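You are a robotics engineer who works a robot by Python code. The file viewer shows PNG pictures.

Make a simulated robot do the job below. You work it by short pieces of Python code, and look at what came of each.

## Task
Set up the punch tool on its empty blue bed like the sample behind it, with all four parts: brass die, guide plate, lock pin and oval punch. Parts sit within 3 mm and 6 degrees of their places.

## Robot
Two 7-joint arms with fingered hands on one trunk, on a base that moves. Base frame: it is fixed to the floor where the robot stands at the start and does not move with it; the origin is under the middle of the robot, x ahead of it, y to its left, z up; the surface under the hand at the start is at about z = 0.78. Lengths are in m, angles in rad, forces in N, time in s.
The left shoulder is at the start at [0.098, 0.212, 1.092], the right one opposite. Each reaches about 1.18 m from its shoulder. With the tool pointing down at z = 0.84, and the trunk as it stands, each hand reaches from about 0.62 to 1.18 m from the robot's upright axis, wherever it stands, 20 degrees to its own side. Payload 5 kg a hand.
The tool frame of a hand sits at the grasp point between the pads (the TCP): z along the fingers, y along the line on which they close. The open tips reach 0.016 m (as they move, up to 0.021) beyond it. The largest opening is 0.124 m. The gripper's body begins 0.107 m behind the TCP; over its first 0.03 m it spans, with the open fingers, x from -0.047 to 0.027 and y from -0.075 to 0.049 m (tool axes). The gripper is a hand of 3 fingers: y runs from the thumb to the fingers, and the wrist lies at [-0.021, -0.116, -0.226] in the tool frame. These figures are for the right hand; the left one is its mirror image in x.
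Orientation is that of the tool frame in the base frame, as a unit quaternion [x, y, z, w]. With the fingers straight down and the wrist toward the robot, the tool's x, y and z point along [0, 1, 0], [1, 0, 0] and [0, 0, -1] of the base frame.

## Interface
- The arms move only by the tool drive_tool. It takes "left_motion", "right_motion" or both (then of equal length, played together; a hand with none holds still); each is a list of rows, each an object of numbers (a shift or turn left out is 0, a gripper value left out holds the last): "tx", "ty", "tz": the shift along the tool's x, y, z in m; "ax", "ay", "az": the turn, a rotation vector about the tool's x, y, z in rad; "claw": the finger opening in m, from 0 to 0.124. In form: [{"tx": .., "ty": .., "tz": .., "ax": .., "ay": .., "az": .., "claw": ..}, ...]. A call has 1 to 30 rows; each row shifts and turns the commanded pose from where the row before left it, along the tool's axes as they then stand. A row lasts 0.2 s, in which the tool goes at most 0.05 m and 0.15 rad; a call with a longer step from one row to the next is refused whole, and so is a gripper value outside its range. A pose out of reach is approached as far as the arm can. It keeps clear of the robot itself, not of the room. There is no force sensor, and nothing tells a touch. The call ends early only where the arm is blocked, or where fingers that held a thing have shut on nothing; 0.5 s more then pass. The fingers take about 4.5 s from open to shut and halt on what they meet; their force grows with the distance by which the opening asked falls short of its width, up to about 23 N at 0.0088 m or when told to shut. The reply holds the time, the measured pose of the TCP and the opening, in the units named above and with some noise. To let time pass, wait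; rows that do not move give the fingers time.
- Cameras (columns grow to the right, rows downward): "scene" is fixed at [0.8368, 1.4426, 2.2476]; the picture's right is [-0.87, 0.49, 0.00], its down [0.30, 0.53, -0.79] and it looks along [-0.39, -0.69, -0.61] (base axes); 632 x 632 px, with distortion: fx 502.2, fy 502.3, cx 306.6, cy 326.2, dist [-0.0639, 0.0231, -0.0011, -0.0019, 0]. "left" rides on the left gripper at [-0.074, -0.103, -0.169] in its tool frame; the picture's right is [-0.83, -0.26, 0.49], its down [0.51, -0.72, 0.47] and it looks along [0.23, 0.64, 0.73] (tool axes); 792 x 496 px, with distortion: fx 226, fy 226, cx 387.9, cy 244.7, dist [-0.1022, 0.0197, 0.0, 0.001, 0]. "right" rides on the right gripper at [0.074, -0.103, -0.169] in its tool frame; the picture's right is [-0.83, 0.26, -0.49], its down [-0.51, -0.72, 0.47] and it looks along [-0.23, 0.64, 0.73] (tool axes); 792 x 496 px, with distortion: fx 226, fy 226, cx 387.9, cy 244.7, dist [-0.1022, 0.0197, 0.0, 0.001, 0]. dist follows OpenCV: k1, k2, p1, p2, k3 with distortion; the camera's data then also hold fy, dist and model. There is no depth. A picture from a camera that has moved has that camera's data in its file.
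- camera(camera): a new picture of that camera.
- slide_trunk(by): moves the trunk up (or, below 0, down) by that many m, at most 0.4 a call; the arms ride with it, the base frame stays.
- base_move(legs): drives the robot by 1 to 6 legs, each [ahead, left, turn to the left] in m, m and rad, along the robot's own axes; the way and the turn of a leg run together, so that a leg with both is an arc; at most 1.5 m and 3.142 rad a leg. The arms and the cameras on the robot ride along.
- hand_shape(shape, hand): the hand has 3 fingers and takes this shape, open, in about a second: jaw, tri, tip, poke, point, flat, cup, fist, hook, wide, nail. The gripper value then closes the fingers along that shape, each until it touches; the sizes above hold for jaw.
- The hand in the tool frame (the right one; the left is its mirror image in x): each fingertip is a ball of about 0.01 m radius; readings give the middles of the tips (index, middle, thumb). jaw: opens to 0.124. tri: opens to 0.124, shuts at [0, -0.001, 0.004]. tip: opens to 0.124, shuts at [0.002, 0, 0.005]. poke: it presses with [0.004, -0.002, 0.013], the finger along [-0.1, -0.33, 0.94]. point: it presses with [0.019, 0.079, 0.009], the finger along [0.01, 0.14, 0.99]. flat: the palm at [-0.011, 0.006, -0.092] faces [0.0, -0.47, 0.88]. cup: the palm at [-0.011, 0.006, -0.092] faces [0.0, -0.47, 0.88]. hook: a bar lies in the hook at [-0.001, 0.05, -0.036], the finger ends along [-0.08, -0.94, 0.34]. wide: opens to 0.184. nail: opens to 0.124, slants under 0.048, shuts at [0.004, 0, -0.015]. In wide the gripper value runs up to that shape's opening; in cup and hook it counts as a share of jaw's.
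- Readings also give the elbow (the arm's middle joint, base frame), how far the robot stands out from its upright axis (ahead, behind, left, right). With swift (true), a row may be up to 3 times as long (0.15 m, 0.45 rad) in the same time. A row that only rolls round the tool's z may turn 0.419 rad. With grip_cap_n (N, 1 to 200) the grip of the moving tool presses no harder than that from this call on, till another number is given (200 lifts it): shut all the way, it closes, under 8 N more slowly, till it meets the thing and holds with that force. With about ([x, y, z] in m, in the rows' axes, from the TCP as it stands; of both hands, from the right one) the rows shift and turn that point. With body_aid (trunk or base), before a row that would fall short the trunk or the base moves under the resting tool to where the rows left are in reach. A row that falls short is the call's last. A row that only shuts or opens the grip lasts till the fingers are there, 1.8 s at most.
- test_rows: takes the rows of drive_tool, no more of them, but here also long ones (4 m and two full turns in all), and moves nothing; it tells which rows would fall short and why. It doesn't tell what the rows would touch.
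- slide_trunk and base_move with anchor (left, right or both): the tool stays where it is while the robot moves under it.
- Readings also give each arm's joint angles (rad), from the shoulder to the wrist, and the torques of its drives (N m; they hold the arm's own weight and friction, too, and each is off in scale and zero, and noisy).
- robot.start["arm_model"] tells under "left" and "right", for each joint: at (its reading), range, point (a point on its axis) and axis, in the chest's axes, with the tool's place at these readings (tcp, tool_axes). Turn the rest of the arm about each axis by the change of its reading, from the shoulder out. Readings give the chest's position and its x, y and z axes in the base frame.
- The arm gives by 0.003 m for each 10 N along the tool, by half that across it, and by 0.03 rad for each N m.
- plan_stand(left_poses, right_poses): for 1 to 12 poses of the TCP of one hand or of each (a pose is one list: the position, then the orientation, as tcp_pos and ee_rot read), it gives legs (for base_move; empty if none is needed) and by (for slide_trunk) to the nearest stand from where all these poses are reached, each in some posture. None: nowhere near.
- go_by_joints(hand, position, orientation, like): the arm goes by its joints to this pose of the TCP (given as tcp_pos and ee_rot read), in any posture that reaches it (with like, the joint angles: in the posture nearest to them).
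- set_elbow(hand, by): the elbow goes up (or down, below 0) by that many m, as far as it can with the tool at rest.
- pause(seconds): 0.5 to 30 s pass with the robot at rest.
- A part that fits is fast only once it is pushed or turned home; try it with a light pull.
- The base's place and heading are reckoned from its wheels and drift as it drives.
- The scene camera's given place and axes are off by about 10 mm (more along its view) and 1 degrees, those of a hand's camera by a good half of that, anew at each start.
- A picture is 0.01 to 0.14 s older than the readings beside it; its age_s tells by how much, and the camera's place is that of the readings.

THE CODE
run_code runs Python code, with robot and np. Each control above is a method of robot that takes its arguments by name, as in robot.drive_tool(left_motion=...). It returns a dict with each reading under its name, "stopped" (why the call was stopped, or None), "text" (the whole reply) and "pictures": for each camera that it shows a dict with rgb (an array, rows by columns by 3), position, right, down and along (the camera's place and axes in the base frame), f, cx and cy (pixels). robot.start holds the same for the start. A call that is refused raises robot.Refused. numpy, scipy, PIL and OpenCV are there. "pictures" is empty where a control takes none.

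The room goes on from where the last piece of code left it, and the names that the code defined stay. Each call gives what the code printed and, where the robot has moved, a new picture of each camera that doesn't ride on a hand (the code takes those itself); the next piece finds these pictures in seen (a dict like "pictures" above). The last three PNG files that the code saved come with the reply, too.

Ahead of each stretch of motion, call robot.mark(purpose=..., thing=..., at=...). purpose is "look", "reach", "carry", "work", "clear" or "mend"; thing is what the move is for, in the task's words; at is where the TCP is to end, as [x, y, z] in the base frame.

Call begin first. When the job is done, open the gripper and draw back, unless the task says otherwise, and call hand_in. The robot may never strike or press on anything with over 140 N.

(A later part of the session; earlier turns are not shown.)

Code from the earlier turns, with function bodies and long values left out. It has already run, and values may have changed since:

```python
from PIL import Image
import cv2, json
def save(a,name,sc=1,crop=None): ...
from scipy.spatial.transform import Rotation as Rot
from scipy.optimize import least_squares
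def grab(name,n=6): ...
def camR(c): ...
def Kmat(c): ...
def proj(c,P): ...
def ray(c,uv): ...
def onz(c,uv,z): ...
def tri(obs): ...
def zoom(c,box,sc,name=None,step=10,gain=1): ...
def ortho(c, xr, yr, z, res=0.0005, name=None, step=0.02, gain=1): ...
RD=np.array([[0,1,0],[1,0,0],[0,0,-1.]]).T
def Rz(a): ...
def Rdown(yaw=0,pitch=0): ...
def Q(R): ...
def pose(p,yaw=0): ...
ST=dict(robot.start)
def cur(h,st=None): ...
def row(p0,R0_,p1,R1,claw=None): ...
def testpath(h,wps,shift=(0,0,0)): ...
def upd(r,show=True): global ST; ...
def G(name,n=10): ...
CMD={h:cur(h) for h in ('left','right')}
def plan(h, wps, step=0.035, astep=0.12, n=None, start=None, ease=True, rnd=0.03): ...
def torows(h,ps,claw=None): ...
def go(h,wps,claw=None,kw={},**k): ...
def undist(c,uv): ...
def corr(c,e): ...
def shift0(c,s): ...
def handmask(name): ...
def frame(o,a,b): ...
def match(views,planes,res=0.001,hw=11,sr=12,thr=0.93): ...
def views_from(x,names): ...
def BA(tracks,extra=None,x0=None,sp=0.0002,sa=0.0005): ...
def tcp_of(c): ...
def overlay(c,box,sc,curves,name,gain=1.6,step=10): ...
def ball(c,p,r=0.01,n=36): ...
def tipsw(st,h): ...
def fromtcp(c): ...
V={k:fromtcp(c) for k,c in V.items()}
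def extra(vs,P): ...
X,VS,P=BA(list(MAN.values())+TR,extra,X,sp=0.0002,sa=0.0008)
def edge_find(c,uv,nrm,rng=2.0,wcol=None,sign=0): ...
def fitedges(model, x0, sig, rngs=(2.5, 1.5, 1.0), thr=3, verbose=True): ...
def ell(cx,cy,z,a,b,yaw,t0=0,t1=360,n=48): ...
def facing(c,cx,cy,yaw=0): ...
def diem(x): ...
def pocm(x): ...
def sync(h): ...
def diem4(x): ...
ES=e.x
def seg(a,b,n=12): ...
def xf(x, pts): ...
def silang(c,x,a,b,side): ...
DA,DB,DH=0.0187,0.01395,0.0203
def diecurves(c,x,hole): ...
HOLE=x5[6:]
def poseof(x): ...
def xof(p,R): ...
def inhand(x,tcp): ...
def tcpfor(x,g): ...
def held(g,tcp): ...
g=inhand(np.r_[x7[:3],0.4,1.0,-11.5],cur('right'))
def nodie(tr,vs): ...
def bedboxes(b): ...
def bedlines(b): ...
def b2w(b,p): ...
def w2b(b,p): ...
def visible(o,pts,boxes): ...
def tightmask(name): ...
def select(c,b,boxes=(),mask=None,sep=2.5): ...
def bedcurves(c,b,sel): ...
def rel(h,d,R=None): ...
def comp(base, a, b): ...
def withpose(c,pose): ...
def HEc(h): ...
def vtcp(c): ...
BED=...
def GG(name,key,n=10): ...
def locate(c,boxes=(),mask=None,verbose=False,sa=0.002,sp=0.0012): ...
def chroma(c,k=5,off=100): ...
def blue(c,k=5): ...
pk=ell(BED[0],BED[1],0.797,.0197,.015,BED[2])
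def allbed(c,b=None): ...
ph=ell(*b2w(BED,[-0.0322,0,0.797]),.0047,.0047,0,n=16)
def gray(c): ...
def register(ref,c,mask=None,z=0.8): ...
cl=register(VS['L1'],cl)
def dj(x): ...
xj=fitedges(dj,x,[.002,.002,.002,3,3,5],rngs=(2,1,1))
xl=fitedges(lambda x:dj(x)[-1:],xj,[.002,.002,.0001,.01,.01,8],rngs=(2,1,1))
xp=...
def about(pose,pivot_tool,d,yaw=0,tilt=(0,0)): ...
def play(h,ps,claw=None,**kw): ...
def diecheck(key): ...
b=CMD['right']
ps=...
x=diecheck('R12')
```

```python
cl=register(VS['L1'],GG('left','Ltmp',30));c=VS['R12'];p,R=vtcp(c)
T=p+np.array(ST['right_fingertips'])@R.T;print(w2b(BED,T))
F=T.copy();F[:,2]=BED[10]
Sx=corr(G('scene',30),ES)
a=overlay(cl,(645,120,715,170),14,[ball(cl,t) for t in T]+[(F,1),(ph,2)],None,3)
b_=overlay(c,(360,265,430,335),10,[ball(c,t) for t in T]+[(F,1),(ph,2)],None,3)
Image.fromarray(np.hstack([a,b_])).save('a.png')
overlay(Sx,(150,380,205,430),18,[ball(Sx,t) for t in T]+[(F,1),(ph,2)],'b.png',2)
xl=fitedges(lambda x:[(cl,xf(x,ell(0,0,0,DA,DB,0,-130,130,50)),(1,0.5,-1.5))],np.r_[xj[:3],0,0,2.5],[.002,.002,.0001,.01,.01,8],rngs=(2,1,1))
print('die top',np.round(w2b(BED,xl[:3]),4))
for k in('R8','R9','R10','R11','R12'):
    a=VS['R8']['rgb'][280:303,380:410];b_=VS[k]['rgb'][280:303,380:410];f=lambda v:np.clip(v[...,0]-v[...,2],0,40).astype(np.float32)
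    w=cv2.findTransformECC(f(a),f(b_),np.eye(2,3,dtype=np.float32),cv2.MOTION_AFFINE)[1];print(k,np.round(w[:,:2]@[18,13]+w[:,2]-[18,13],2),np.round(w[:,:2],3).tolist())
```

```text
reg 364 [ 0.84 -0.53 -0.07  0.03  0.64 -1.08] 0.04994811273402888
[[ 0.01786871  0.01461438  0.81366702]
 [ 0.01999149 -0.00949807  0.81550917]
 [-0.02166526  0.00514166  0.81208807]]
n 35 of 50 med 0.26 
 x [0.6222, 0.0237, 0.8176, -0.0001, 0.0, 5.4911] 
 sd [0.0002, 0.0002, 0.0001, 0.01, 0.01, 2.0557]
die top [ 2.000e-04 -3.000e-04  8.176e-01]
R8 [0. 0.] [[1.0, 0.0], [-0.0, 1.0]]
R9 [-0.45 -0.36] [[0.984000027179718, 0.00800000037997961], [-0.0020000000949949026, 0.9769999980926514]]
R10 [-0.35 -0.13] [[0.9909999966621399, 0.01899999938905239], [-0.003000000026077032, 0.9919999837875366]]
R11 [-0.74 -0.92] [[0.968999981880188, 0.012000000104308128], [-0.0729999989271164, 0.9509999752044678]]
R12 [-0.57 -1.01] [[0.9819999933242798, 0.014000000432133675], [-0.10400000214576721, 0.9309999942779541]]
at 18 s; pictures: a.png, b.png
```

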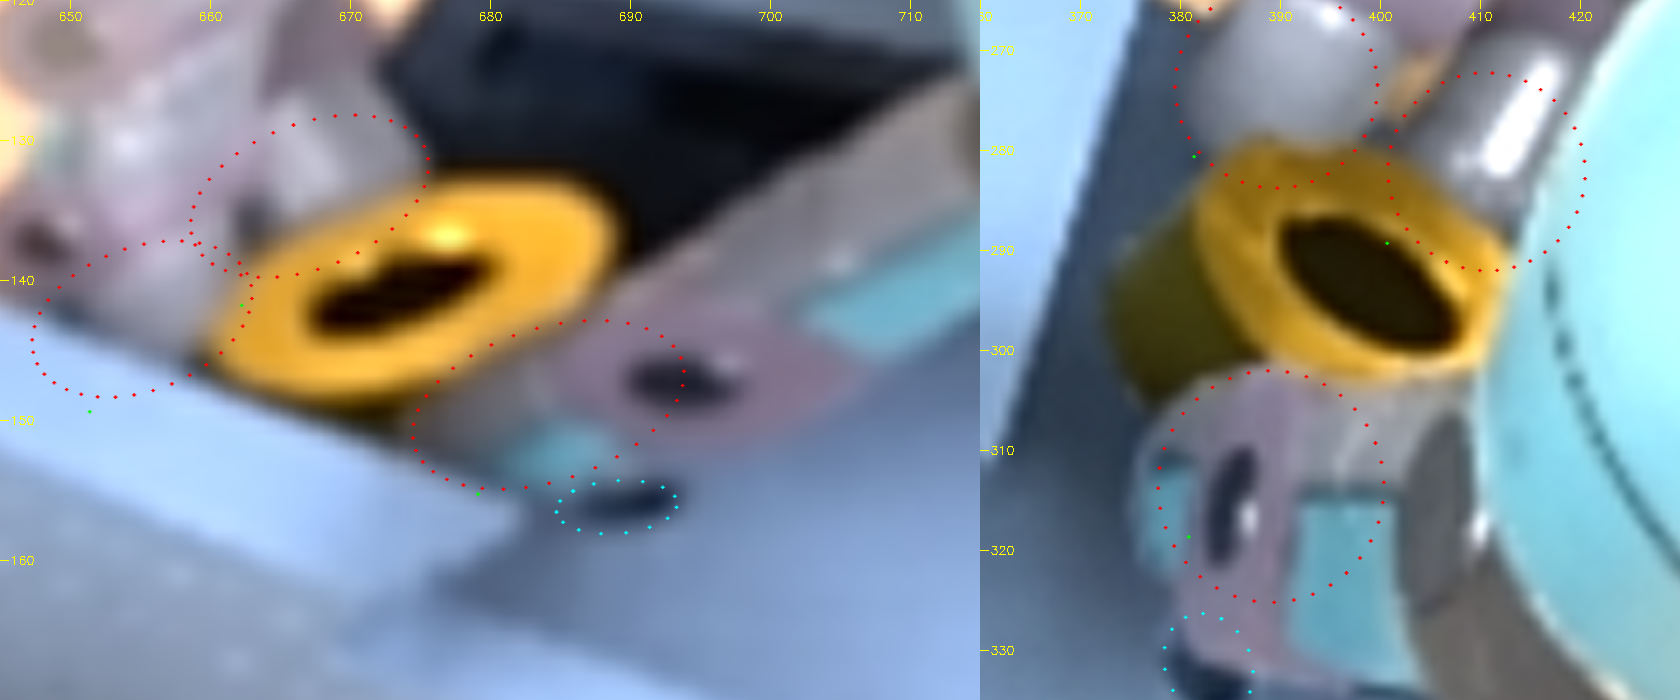

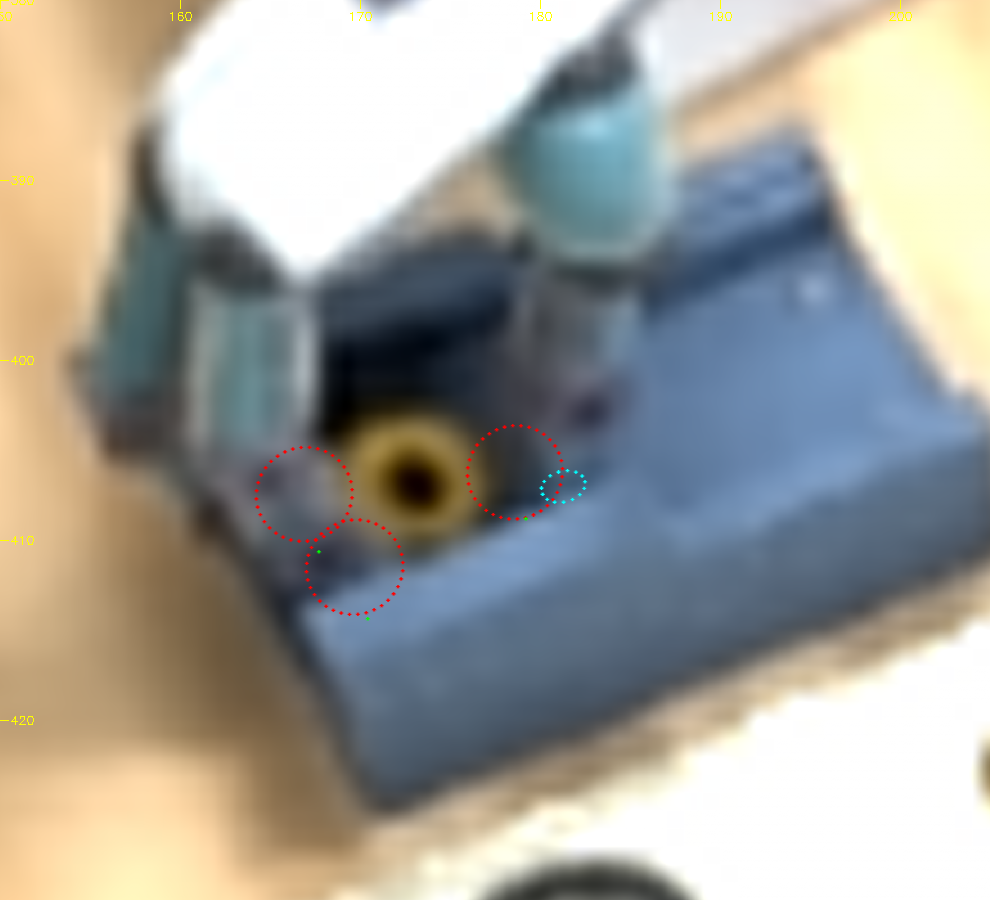

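```python
AM=robot.start['arm_model']
def fk(h,q,st):
    m=AM[h];Rm=np.eye(3);t=np.zeros(3);pts=[];axs=[]
    for i in range(7):
        p=Rm@np.array(m['point'][i])+t;a=Rm@np.array(m['axis'][i]);pts.append(p);axs.append(a)
        M=Rot.from_rotvec(a*(q[i]-m['at'][i])).as_matrix();Rm=M@Rm;t=M@(t-p)+p
    Ch=np.array(st['chest axes']).T;o=np.array(st['chest position'])
    return np.array(pts)@Ch.T+o,np.array(axs)@Ch.T,Ch@(Rm@np.array(m['tcp'])+t)+o
for k in('R2','R3','R4','R5','R7','R8','R9','R10','R11','R12'):print(k,V[k]['st']['right_joint torques'],V[k]['st']['right_fingertips'][2])
pts_,axs_,tc=fk('right',ST['right_joint angles'],ST);print(tc)
for nm,o in dict(thumb=(-.02,0,-.02),right=(0,-.023,-.02),left=(0,.015,-.02),far=(.016,-.004,-.02)).items():
    print(nm,np.round([a@np.cross(tc+o-p,[0,0,-7]) for p,a in zip(pts_,axs_)],2))
ims=[]
for k in('R1','R2','R3','R4'):
    c=VS[k];p,R=vtcp(c);T=p+np.array(c['st']['right_fingertips'])@R.T;u=proj(c,T[2]).astype(int)
    ims.append(overlay(c,(u[0]-25,u[1]-25,u[0]+25,u[1]+25),8,[ball(c,T[2]),(ball(c,T[2]+R[:,2]*0.005),1)],None,1.8))
Image.fromarray(np.hstack(ims)).save('a.png')
```

```text
R2 [32.66, 0.49, 28.23, 4.69, -1.6, -0.82, -0.32] [0.001, -0.0479, 0.0046]
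R3 [36.12, -1.5, 27.35, 7.97, -1.73, -0.55, -0.31] [0.0007, -0.0358, 0.0039]
R4 [36.14, -0.29, 28.1, 8.4, -1.95, -0.84, -0.25] [0.0003, -0.0311, 0.0026]
R5 [37.61, -1.59, 27.84, 8.31, -2.15, -0.84, -0.27] [0.0003, -0.0311, 0.0026]
R7 [37.39, -2.59, 28.66, 8.05, -2.08, -0.88, -0.34] [0.0002, -0.0212, 0.0036]
R8 [31.74, -0.23, 29.74, 7.0, -2.14, -0.86, -0.34] [0.0002, -0.0202, 0.0029]
R9 [29.9, 0.18, 27.61, 6.54, -1.89, -0.77, -0.35] [0.0011, -0.0203, 0.0032]
R10 [28.2, 0.06, 24.27, 4.91, -1.72, -0.66, -0.28] [0.0009, -0.0209, 0.0031]
R11 [27.92, 0.9, 25.5, 5.4, -1.46, -0.59, -0.4] [-0.0003, -0.0201, 0.0028]
R12 [28.92, -1.06, 25.74, 6.28, -1.61, -1.26, -0.23] [-0.0009, -0.0203, 0.0029]
[0.61893755 0.03024953 0.81954599]
thumb [-4.79  0.43 -3.72 -1.02  0.7   0.43 -0.11]
right [-4.93  0.37 -3.68 -1.03  0.89  0.37  0.01]
left [-4.93  0.47 -3.88 -1.07  0.8   0.56 -0.17]
far [-5.04  0.42 -3.84 -1.08  0.94  0.51 -0.08]
at 18 s; pictures: a.png
```

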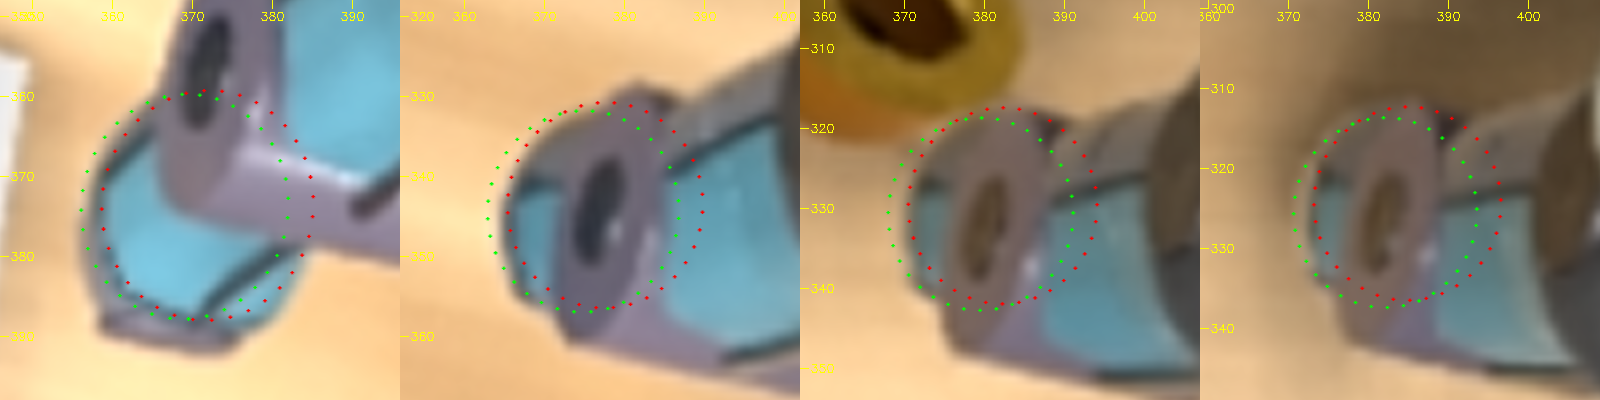

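```python
b=CMD['right'];pr=g[0]+g[1]@[0,-0.019,-0.02];pl=g[0]+g[1]@[0,0.019,-0.02]
robot.mark(purpose='mend',thing='brass die',at=[0.62,0.029,0.813])
ps=[about(b,pr,[-0.0002,0,0.0015],0,(-1,0)),about(b,pr,[-0.0003,0,0.003],0,(-2,0)),about(b,pr,[-0.0003,0,0.0038],0,(-2,0))]
r=play('right',ps)
x=diecheck('R13')
```

```text
stopped None t 18.9 cmd [0.6197 0.031  0.818 ] read-cmd mm [ 0.3 -1.   0.7] w 0.0211 [[0.0083, 0.0186, 0.0049], [-0.0147, 0.0211, 0.0044], [-0.0004, -0.0212, 0.004]] [30.84, -2.03, 28.26, 8.01, -1.71, -1.33, -0.13]
visual tcp [0.6206 0.0304 0.8176] -cmd mm [ 0.8 -0.6 -0.4] mrad [-0.9  0.3  2.7]
n 97 of 104 med 0.2 
 x [0.6228, 0.0255, 0.8167, -6.0831, 0.4337, 4.0874] 
 sd [0.0004, 0.0002, 0.0004, 0.5093, 0.619, 1.2316]
die top [8.000e-04 1.500e-03 8.167e-01] bottom [[ 5.000e-04 -6.000e-04  7.965e-01]]
reg 371 [ 0.56 -0.52 -0.08 -0.04  0.57 -0.93] 0.04842003903257819
at 19 s; pictures: scene, a.png
```

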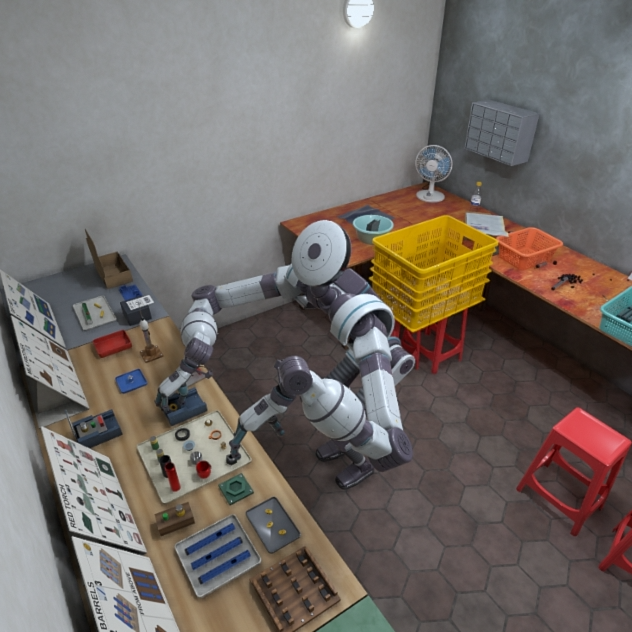

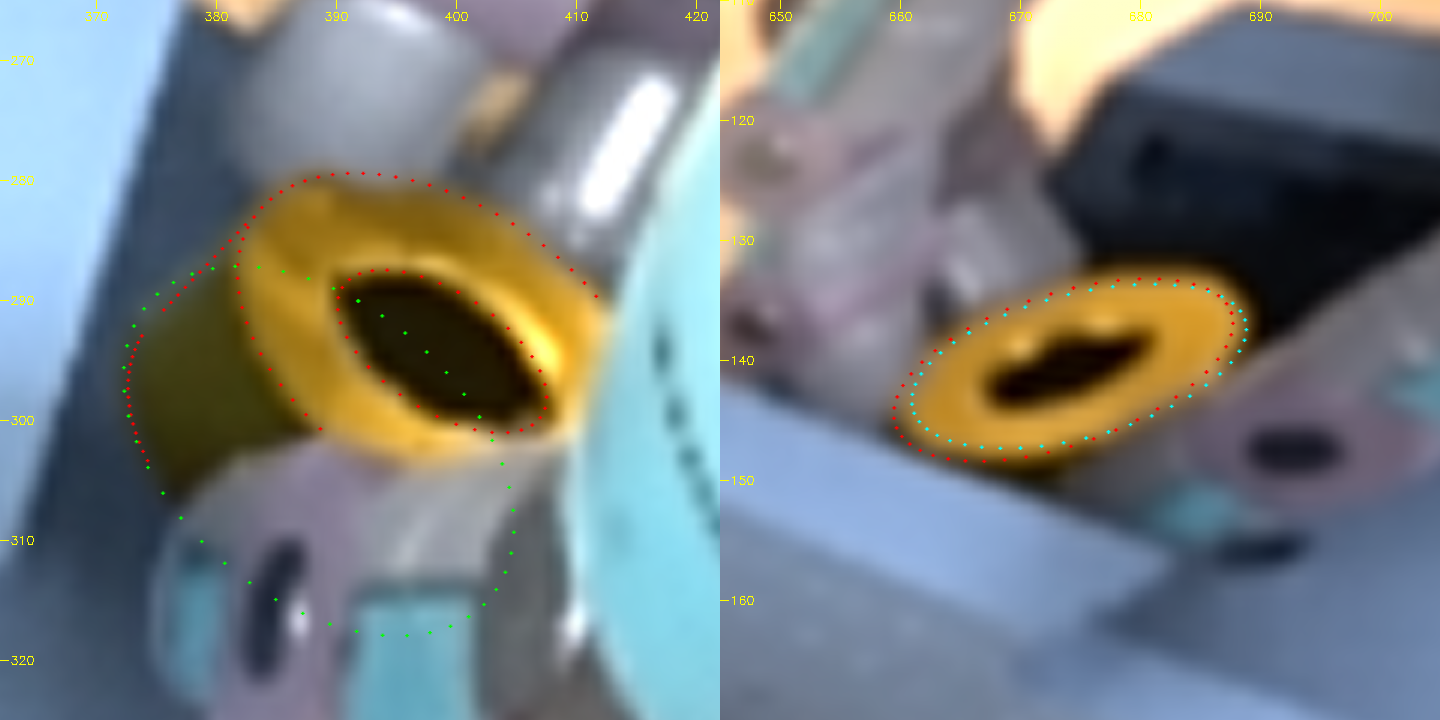

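```python
b=CMD['right'];pc_=g[0]+g[1]@[0,0,-0.02]
ps=[about(b,pc_,[-0.0002,-0.0007,0.0005],-0.3,(1.7,0)),about(b,pc_,[-0.0004,-0.0014,0.001],-0.5,(3.5,0))]
r=play('right',ps)
x=diecheck('R14')
cl=register(VS['L1'],GG('left','Ltmp',30))
def dj(x,k): return diecurves(VS[k],x,HOLE)+[(cl,xf(x,ell(0,0,0,DA+x[6],DB+x[6],0,-130,130,50)),(1,0.5,-1.5))]
xj=fitedges(lambda v:dj(v,'R14'),np.r_[x,0.0005],[.002,.002,.002,3,3,5,.001],rngs=(2,1.5,1.2))
print('die top',np.round(w2b(BED,xj[:3]),4),'bottom',np.round(w2b(BED,xf(xj,[[0,0,-DH]])),4))
```

```text
stopped None t 19.6 cmd [0.6194 0.0284 0.8192] read-cmd mm [0.3 0.  0.5] w 0.0194 [[0.0083, 0.0186, 0.0049], [-0.0154, 0.02, 0.0041], [0.0019, -0.0207, 0.0036]] [30.92, 0.02, 30.29, 7.42, -2.32, -0.96, -0.26]
visual tcp [0.6203 0.0284 0.8187] -cmd mm [ 1.  -0.  -0.5] mrad [-2.3 -0.2 -0.4]
n 98 of 104 med 0.19 
 x [0.6215, 0.0244, 0.8172, 1.3776, -1.7036, 3.4032] 
 sd [0.0004, 0.0002, 0.0004, 0.4596, 0.6423, 1.1994]
die top [-5.000e-04  5.000e-04  8.172e-01] bottom [[2.00e-04 1.00e-03 7.97e-01]]
reg 351 [ 0.85 -0.25 -0.57 -0.11  0.63 -0.9 ] 0.050697554092224095
reg 360 [ 0.87 -0.16 -0.56 -0.16  0.65 -0.88] 0.050929605645734455
n 145 of 154 med 0.21 
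 x [0.6204, 0.0249, 0.8186, 0.7711, -1.993, 2.4243, 0.0004] 
 sd [0.0002, 0.0001, 0.0002, 0.4224, 0.5861, 0.9942, 0.0001]
die top [-0.0016  0.001   0.8186] bottom [[-0.0008  0.0013  0.7983]]
at 20 s; pictures: scene, a.png
```

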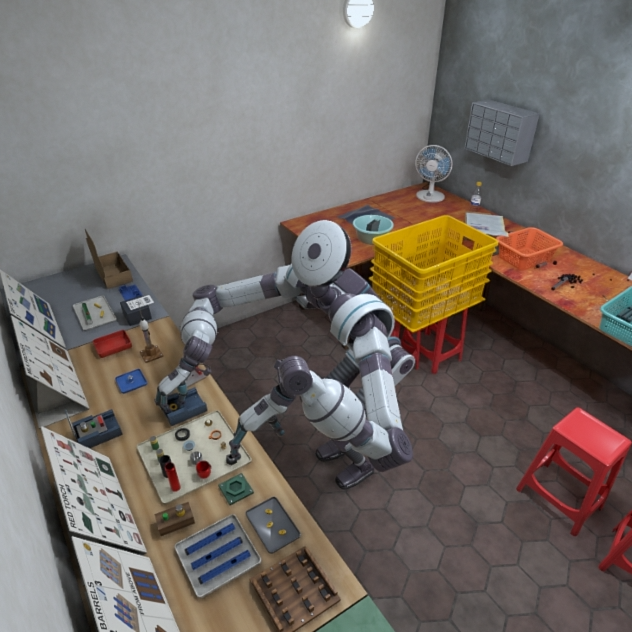

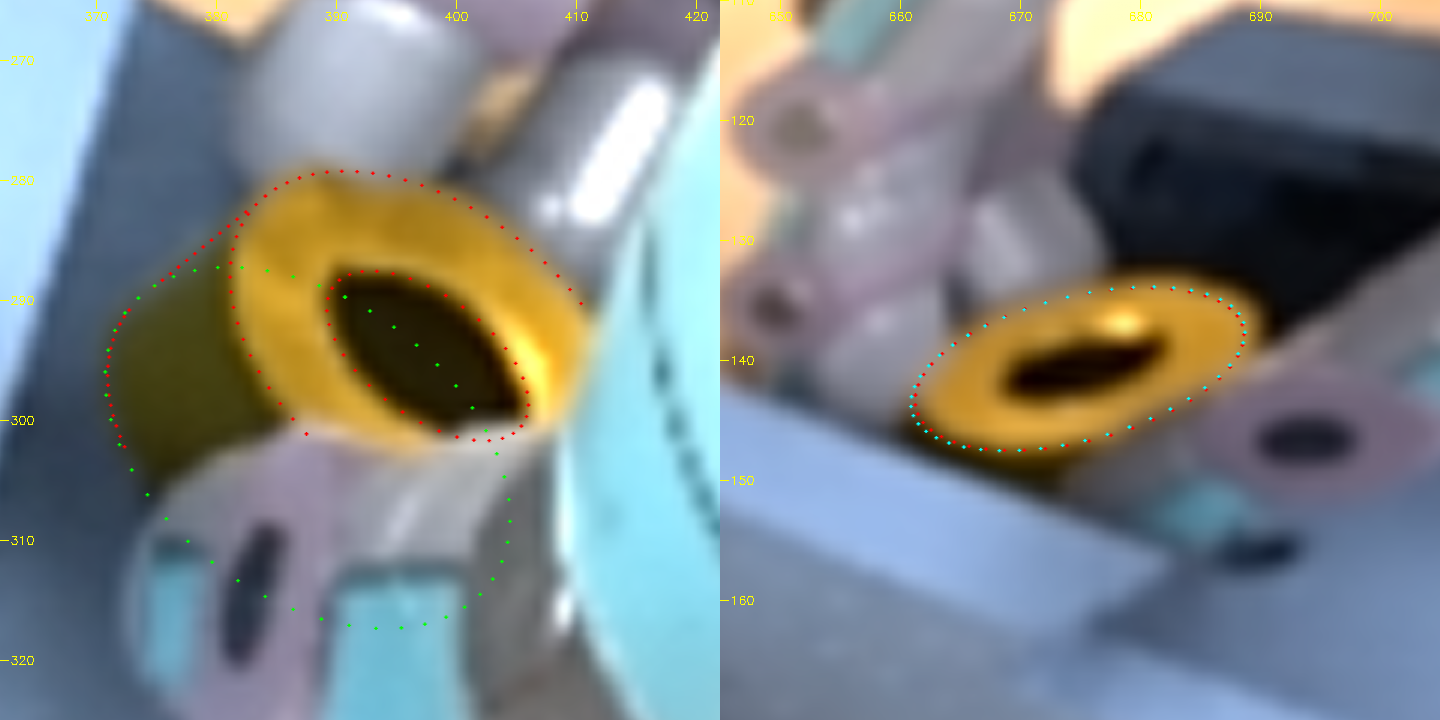

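```python
b=CMD['right'];p1=about(b,pc_,[0,-0.0003,-0.0015],0,(-0.7,0))
robot.mark(purpose='carry',thing='brass die',at=list(map(float,p1[0])))
r=play('right',[p1,p1,p1],claw=[0.0,0.0,0.036])
x=diecheck('R15')
```

```text
stopped None t 21.7 cmd [0.6194 0.0283 0.8177] read-cmd mm [-0.1  0.5  1.9] w 0.04 [[0.0071, 0.028, 0.0053], [-0.0159, 0.0278, 0.0043], [-0.0004, -0.0316, 0.0035]] [28.8, 0.46, 26.64, 7.01, -1.67, -0.15, -0.39]
visual tcp [0.6196 0.0283 0.8182] -cmd mm [ 0.2 -0.1  0.5] mrad [-1.7 -2.  -1.3]
n 68 of 104 med 0.2 
 x [0.6189, 0.0228, 0.8166, 9.4499, -1.5094, -3.8383] 
 sd [0.0004, 0.0003, 0.0005, 1.1821, 0.8734, 1.9853]
die top [-0.0032 -0.001   0.8166] bottom [[-0.0025  0.0023  0.7966]]
reg 368 [ 0.79 -0.25 -0.48 -0.27  0.95 -0.78] 0.055122471003187457
at 22 s; pictures: scene, a.png
```

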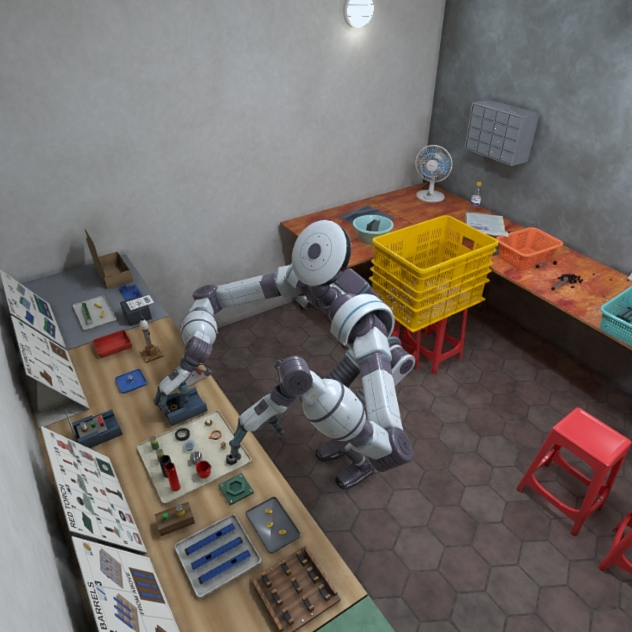

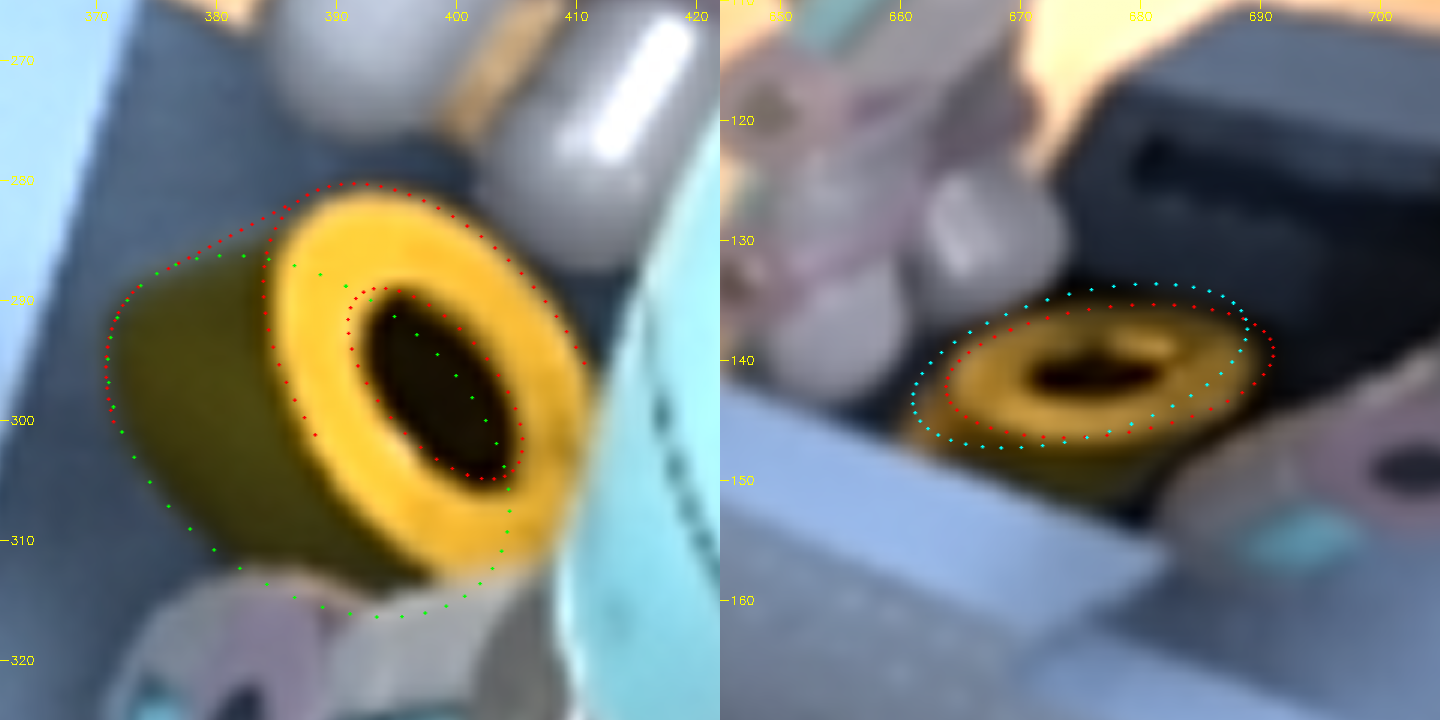

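```python
c=dict(VS['R15']);c['rgb']=grab('right',30)['rgb'];cl=register(VS['L1'],GG('left','Ltmp',30))
def dj2(x):
    t=silang(c,x,DA,DB,-1);e=ell(0,0,0,DA,DB,0,t,t,1)[0]
    return [(c,xf(x,ell(0,0,0,DA,DB,0,-42,200,50))),(c,xf(x,ell(0,0,-DH,DA,DB,0,t+8,160,26))),(c,xf(x,seg(e-[0,0,.003],e-[0,0,DH-.002]))),(c,xf(x,ell(0,0,-0.001,HOLE[2],HOLE[3],0,n=24))),
            (cl,xf(x,ell(0,0,0,DA,DB,0,0,360,50)))]
xt=fitedges(dj2,[0.619,0.022,0.8135,13,-4,0],[.003,.003,.003,6,6,6],rngs=(3,2,1.2,1))
print('top',np.round(w2b(BED,xt[:3]),4),'\n bottom c,l,r,far,near',np.round(w2b(BED,xf(xt,[[0,0,-DH],[0,DA,-DH],[0,-DA,-DH],[DB,0,-DH],[-DB,0,-DH]])),4))
Image.fromarray(np.hstack([overlay(c,(362,265,422,325),12,[m[1] for m in dj2(xt)[:4]]+[(pk,1)],None,3),overlay(cl,(645,110,705,170),12,[dj2(xt)[4][1]],None,3)])).save('a.png')
```

```text
reg 360 [ 0.79 -0.23 -0.45 -0.29  0.94 -0.77] 0.058022838952936695
n 144 of 162 med 0.17 
 x [0.6199, 0.0212, 0.8142, 13.2546, -7.2424, -1.8796] 
 sd [0.0002, 0.0001, 0.0002, 0.3228, 0.4437, 0.9605]
top [-0.0023 -0.0026  0.8142] 
 bottom c,l,r,far,near [[ 4.000e-04  1.900e-03  7.946e-01]
 [ 1.600e-03  2.010e-02  7.990e-01]
 [-7.000e-04 -1.620e-02  7.903e-01]
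 [ 1.420e-02  7.000e-04  7.962e-01]
 [-1.330e-02  3.200e-03  7.930e-01]]
at 22 s; pictures: a.png
```

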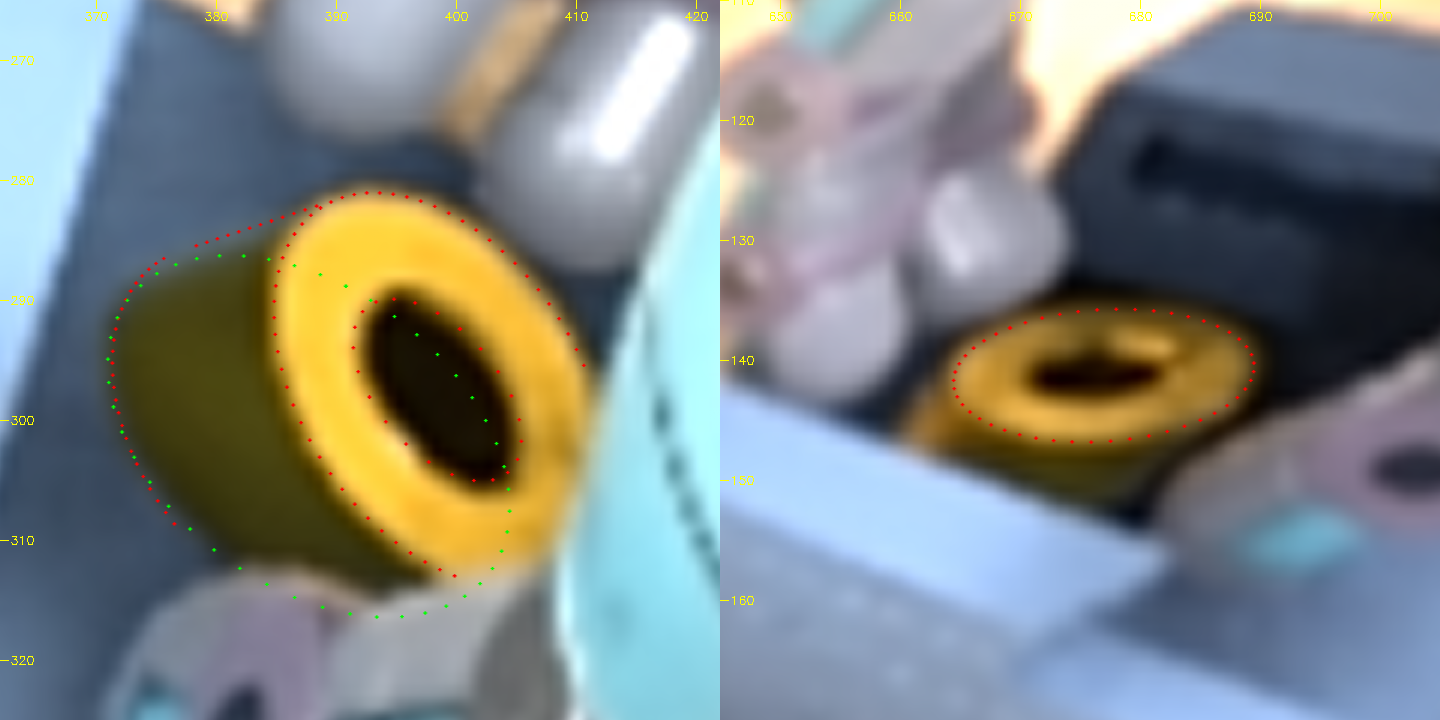

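```python
Rrel=Rdown(0,3.5)
g=(Rrel.T@np.array([0.001,-0.004,-0.0026]),Rrel.T)
tg=tcpfor(xt,g);print(tg[0],Rot.from_matrix(tg[1]@RD.T).as_rotvec(degrees=True))
robot.mark(purpose='mend',thing='brass die',at=list(map(float,tg[0])))
ps=plan('right',[tg],n=4,ease=False);ps=[(p+[0,0,dz],R) for (p,R),dz in zip(ps,(0.002,0.002,0.001,0.0004))]
r=play('right',ps+[ps[-1]],claw=[0.036]*4+[0.0],grip_cap_n=10)
c=VS['R16']=locate(GG('right','R16',20));cl=register(VS['L1'],GG('left','Ltmp',30))
def dj3(x,bottom=True):
    t=silang(c,x,DA,DB,-1);e=ell(0,0,0,DA,DB,0,t,t,1)[0]
    return [(c,xf(x,ell(0,0,0,DA,DB,0,-42,150,50))),(c,xf(x,ell(0,0,-0.001,HOLE[2],HOLE[3],0,n=24))),(c,xf(x,seg(e-[0,0,.003],e-[0,0,DH-.004])))]+([(c,xf(x,ell(0,0,-DH,DA,DB,0,t+8,125,20)))] if bottom else [])+[(cl,xf(x,ell(0,0,0,DA+.0003,DB+.0003,0,-140,140,50)))]
def showdie(x):
    print('top',np.round(w2b(BED,x[:3]),4),'\n bottom c,l,r,far,near',np.round(w2b(BED,xf(x,[[0,0,-DH],[0,DA,-DH],[0,-DA,-DH],[DB,0,-DH],[-DB,0,-DH]]))*1e3,1).tolist())
    Image.fromarray(np.hstack([overlay(c,(362,265,422,325),12,[m[1] for m in dj3(x)[:-1]]+[(pk,1)],None,3),overlay(cl,(645,110,705,170),12,[dj3(x)[-1][1]],None,3)])).save('a.png')
xt2=fitedges(dj3,xt,[.002,.002,.002,4,4,4],rngs=(2,1.2,1));showdie(xt2)
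```

```text
[0.61861739 0.02456144 0.81752276] [13.41674301 -3.54059043 -1.45881458]
stopped None t 24.2 cmd [0.6186 0.0246 0.8179] read-cmd mm [0.4 0.6 1.6] w 0.0215 [[0.0083, 0.0201, 0.0049], [-0.0159, 0.0223, 0.0058], [-0.0001, -0.0201, 0.004]] [29.87, 1.99, 27.71, 8.43, -1.49, -0.95, -0.33]
visual tcp [0.6192 0.0251 0.8175] -cmd mm [ 0.5  0.5 -0.5] mrad [ 2.  -2.5  4.5]
reg 373 [ 0.69 -0.27 -0.41 -0.25  0.79 -0.7 ] 0.05030240407393194
n 138 of 156 med 0.23 
 x [0.6205, 0.0208, 0.8137, 11.9484, -0.1272, 3.8444] 
 sd [0.0001, 0.0001, 0.0002, 0.3188, 0.6013, 1.0099]
top [-0.0016 -0.0031  0.8137] 
 bottom c,l,r,far,near [[-1.4, 1.1, 793.8], [-1.9, 19.4, 797.7], [-1.0, -17.2, 790.0], [12.5, 1.4, 794.0], [-15.4, 0.8, 793.6]]
at 24 s; pictures: scene, a.png
```

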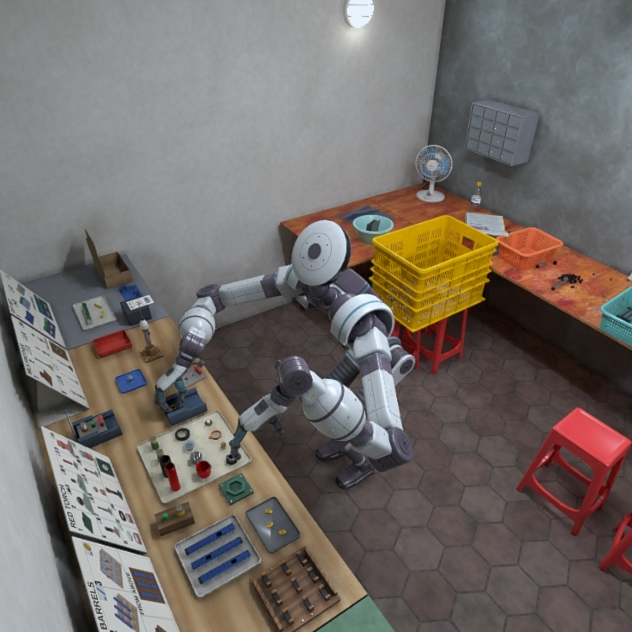

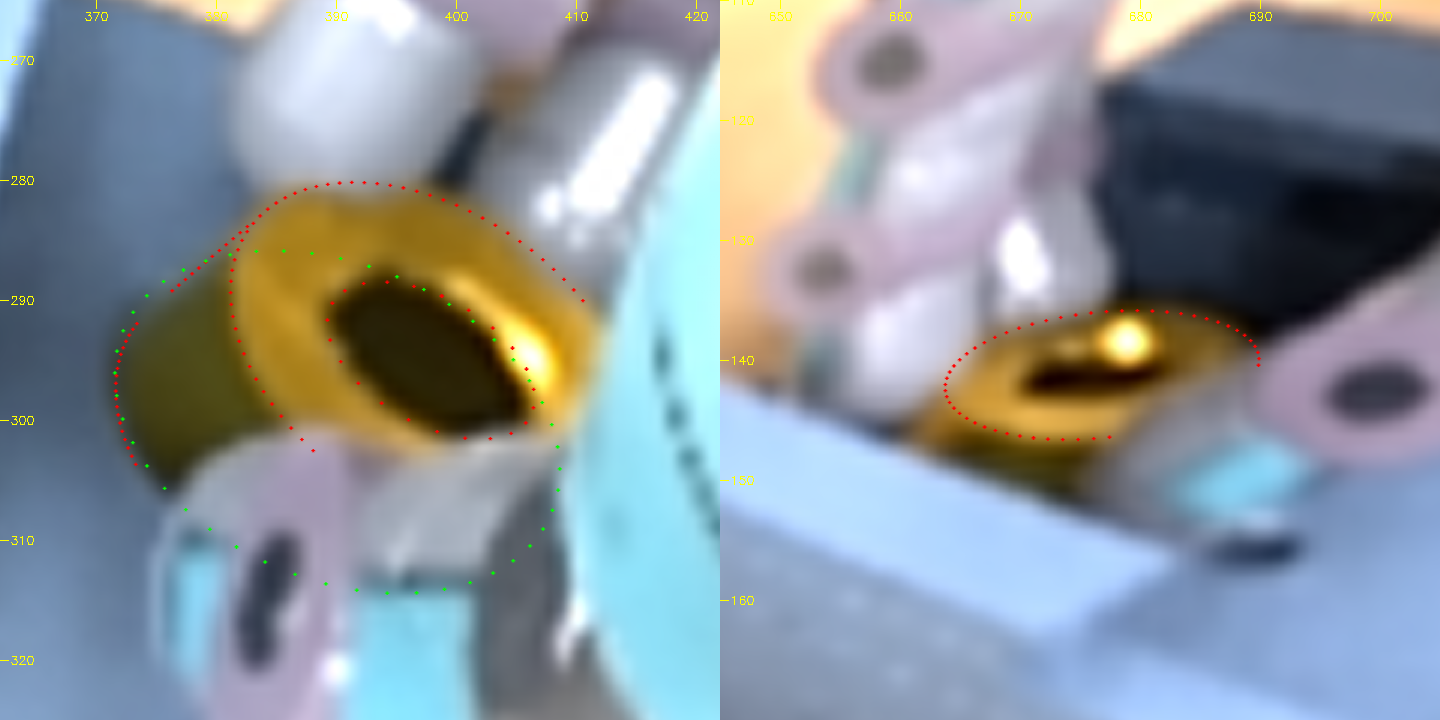

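```python
g=inhand(xt2,vtcp(c));b=CMD['right'];pl=g[0]+g[1]@[0,0.019,-0.02]
ps=[about(b,pl,[dx,dy,dz],yw,(tx,ty)) for dx,dy,dz,yw,tx,ty in[(0,-.0003,.0004,.3,-4,1),(0,-.0008,.0007,.6,-8,2),(0,-.001,.0001,.6,-9.5,2),(0,-.0009,-.001,.6,-11,2),(0,-.0007,-.0023,.6,-12,2),(0,-.0007,-.0038,.6,-12,2),(0,-.0007,-.005,.6,-12,2)]]
robot.mark(purpose='mend',thing='brass die',at=list(map(float,ps[-1][0])))
r=play('right',ps)
c=VS['R17']=locate(GG('right','R17',20));cl=register(VS['L1'],GG('left','Ltmp',30))
xt3=fitedges(lambda x:dj3(x,False),held(g,vtcp(c)),[.002,.002,.002,4,4,4],rngs=(2,1.2,1));showdie(xt3)
```

```text
stopped None t 25.8 cmd [0.6195 0.0283 0.8163] read-cmd mm [-0.5  1.9  0.4] w 0.0206 [[0.0093, 0.0191, 0.0051], [-0.0159, 0.0223, 0.0058], [-0.0001, -0.0201, 0.004]] [31.53, 0.04, 28.9, 6.93, -1.93, -0.77, -0.29]
visual tcp [0.6196 0.029  0.8156] -cmd mm [ 0.   0.6 -0.7] mrad [ 1.6 -0.7  1.8]
reg 362 [ 0.59 -0.19 -0.26 -0.23  0.65 -0.57] 0.05382066094553295
n 118 of 136 med 0.24 
 x [0.6198, 0.0249, 0.8141, 2.9728, 1.9203, 4.4997] 
 sd [0.0002, 0.0002, 0.0003, 0.4543, 0.7474, 1.2362]
top [-0.0021  0.0011  0.8141] 
 bottom c,l,r,far,near [[-2.8, 2.2, 793.9], [-3.4, 20.8, 794.9], [-2.1, -16.5, 792.8], [11.2, 2.7, 793.5], [-16.7, 1.7, 794.3]]
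at 26 s; pictures: scene, a.png
```

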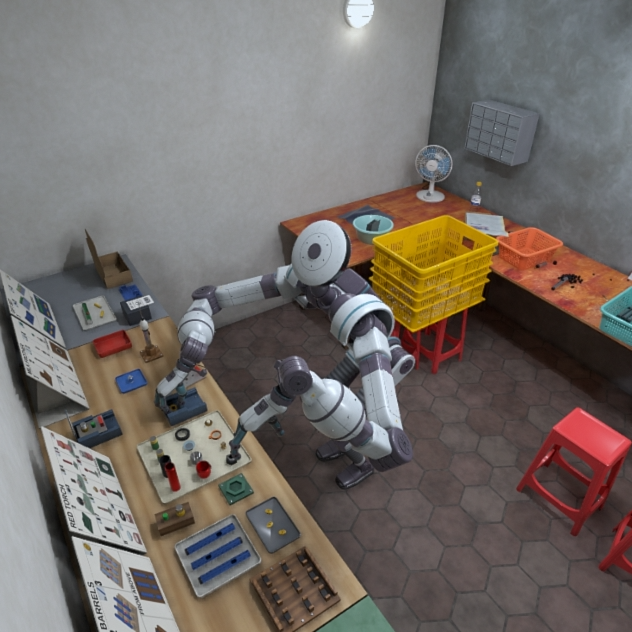

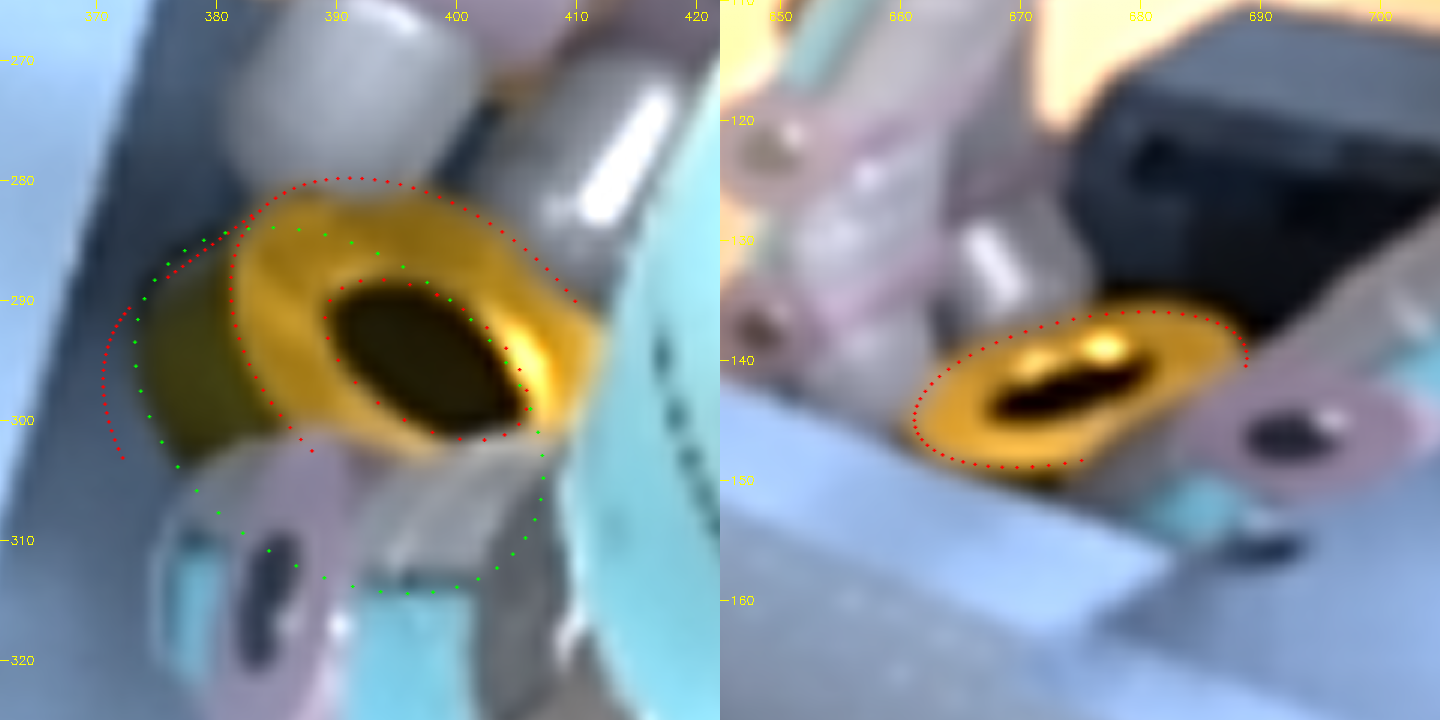

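```python
p1=rel('right',[0.0003,0,-0.0006])
robot.mark(purpose='clear',thing='brass die',at=list(map(float,p1[0])))
r=play('right',[p1,p1],claw=[0.0,0.036])
c=VS['R18']=locate(GG('right','R18',20));cl=register(VS['L1'],GG('left','Ltmp',30))
def dj4(x): return [(c,xf(x,ell(0,0,0,DA,DB,0,-42,190,50))),(c,xf(x,ell(0,0,-0.001,HOLE[2],HOLE[3],0,n=24))),(cl,xf(x,ell(0,0,0,DA+.0003,DB+.0003,0,-220,30,50)))]
xt4=fitedges(dj4,[BED[0],BED[1],0.8098,0,0,2.5],[.002,.002,.002,4,4,4],rngs=(2.5,1.2,1));showdie(xt4)
```

```text
stopped None t 27.7 cmd [0.6198 0.0283 0.8157] read-cmd mm [-0.8  2.1  1.2] w 0.039 [[0.0086, 0.0277, 0.0043], [-0.0157, 0.0277, 0.0049], [0.0001, -0.0323, 0.0019]] [29.62, -0.2, 26.6, 6.81, -1.53, -0.28, -0.37]
visual tcp [0.6195 0.0291 0.8158] -cmd mm [-0.3  0.8  0.1] mrad [ 2.4 -0.6  1.3]
reg 350 [ 0.8  -0.15 -0.44 -0.29  0.92 -0.76] 0.056874676154720305
n 124 of 124 med 0.18 
 x [0.6221, 0.0235, 0.8097, -2.6703, -1.6302, -3.2947] 
 sd [0.0004, 0.0003, 0.0007, 1.2893, 0.6076, 2.0383]
top [ 1.000e-04 -4.000e-04  8.097e-01] 
 bottom c,l,r,far,near [[0.6, -1.4, 789.5], [2.5, 17.2, 788.6], [-1.3, -20.0, 790.3], [14.5, -2.8, 789.9], [-13.3, -0.0, 789.0]]
at 28 s; pictures: scene, a.png
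```

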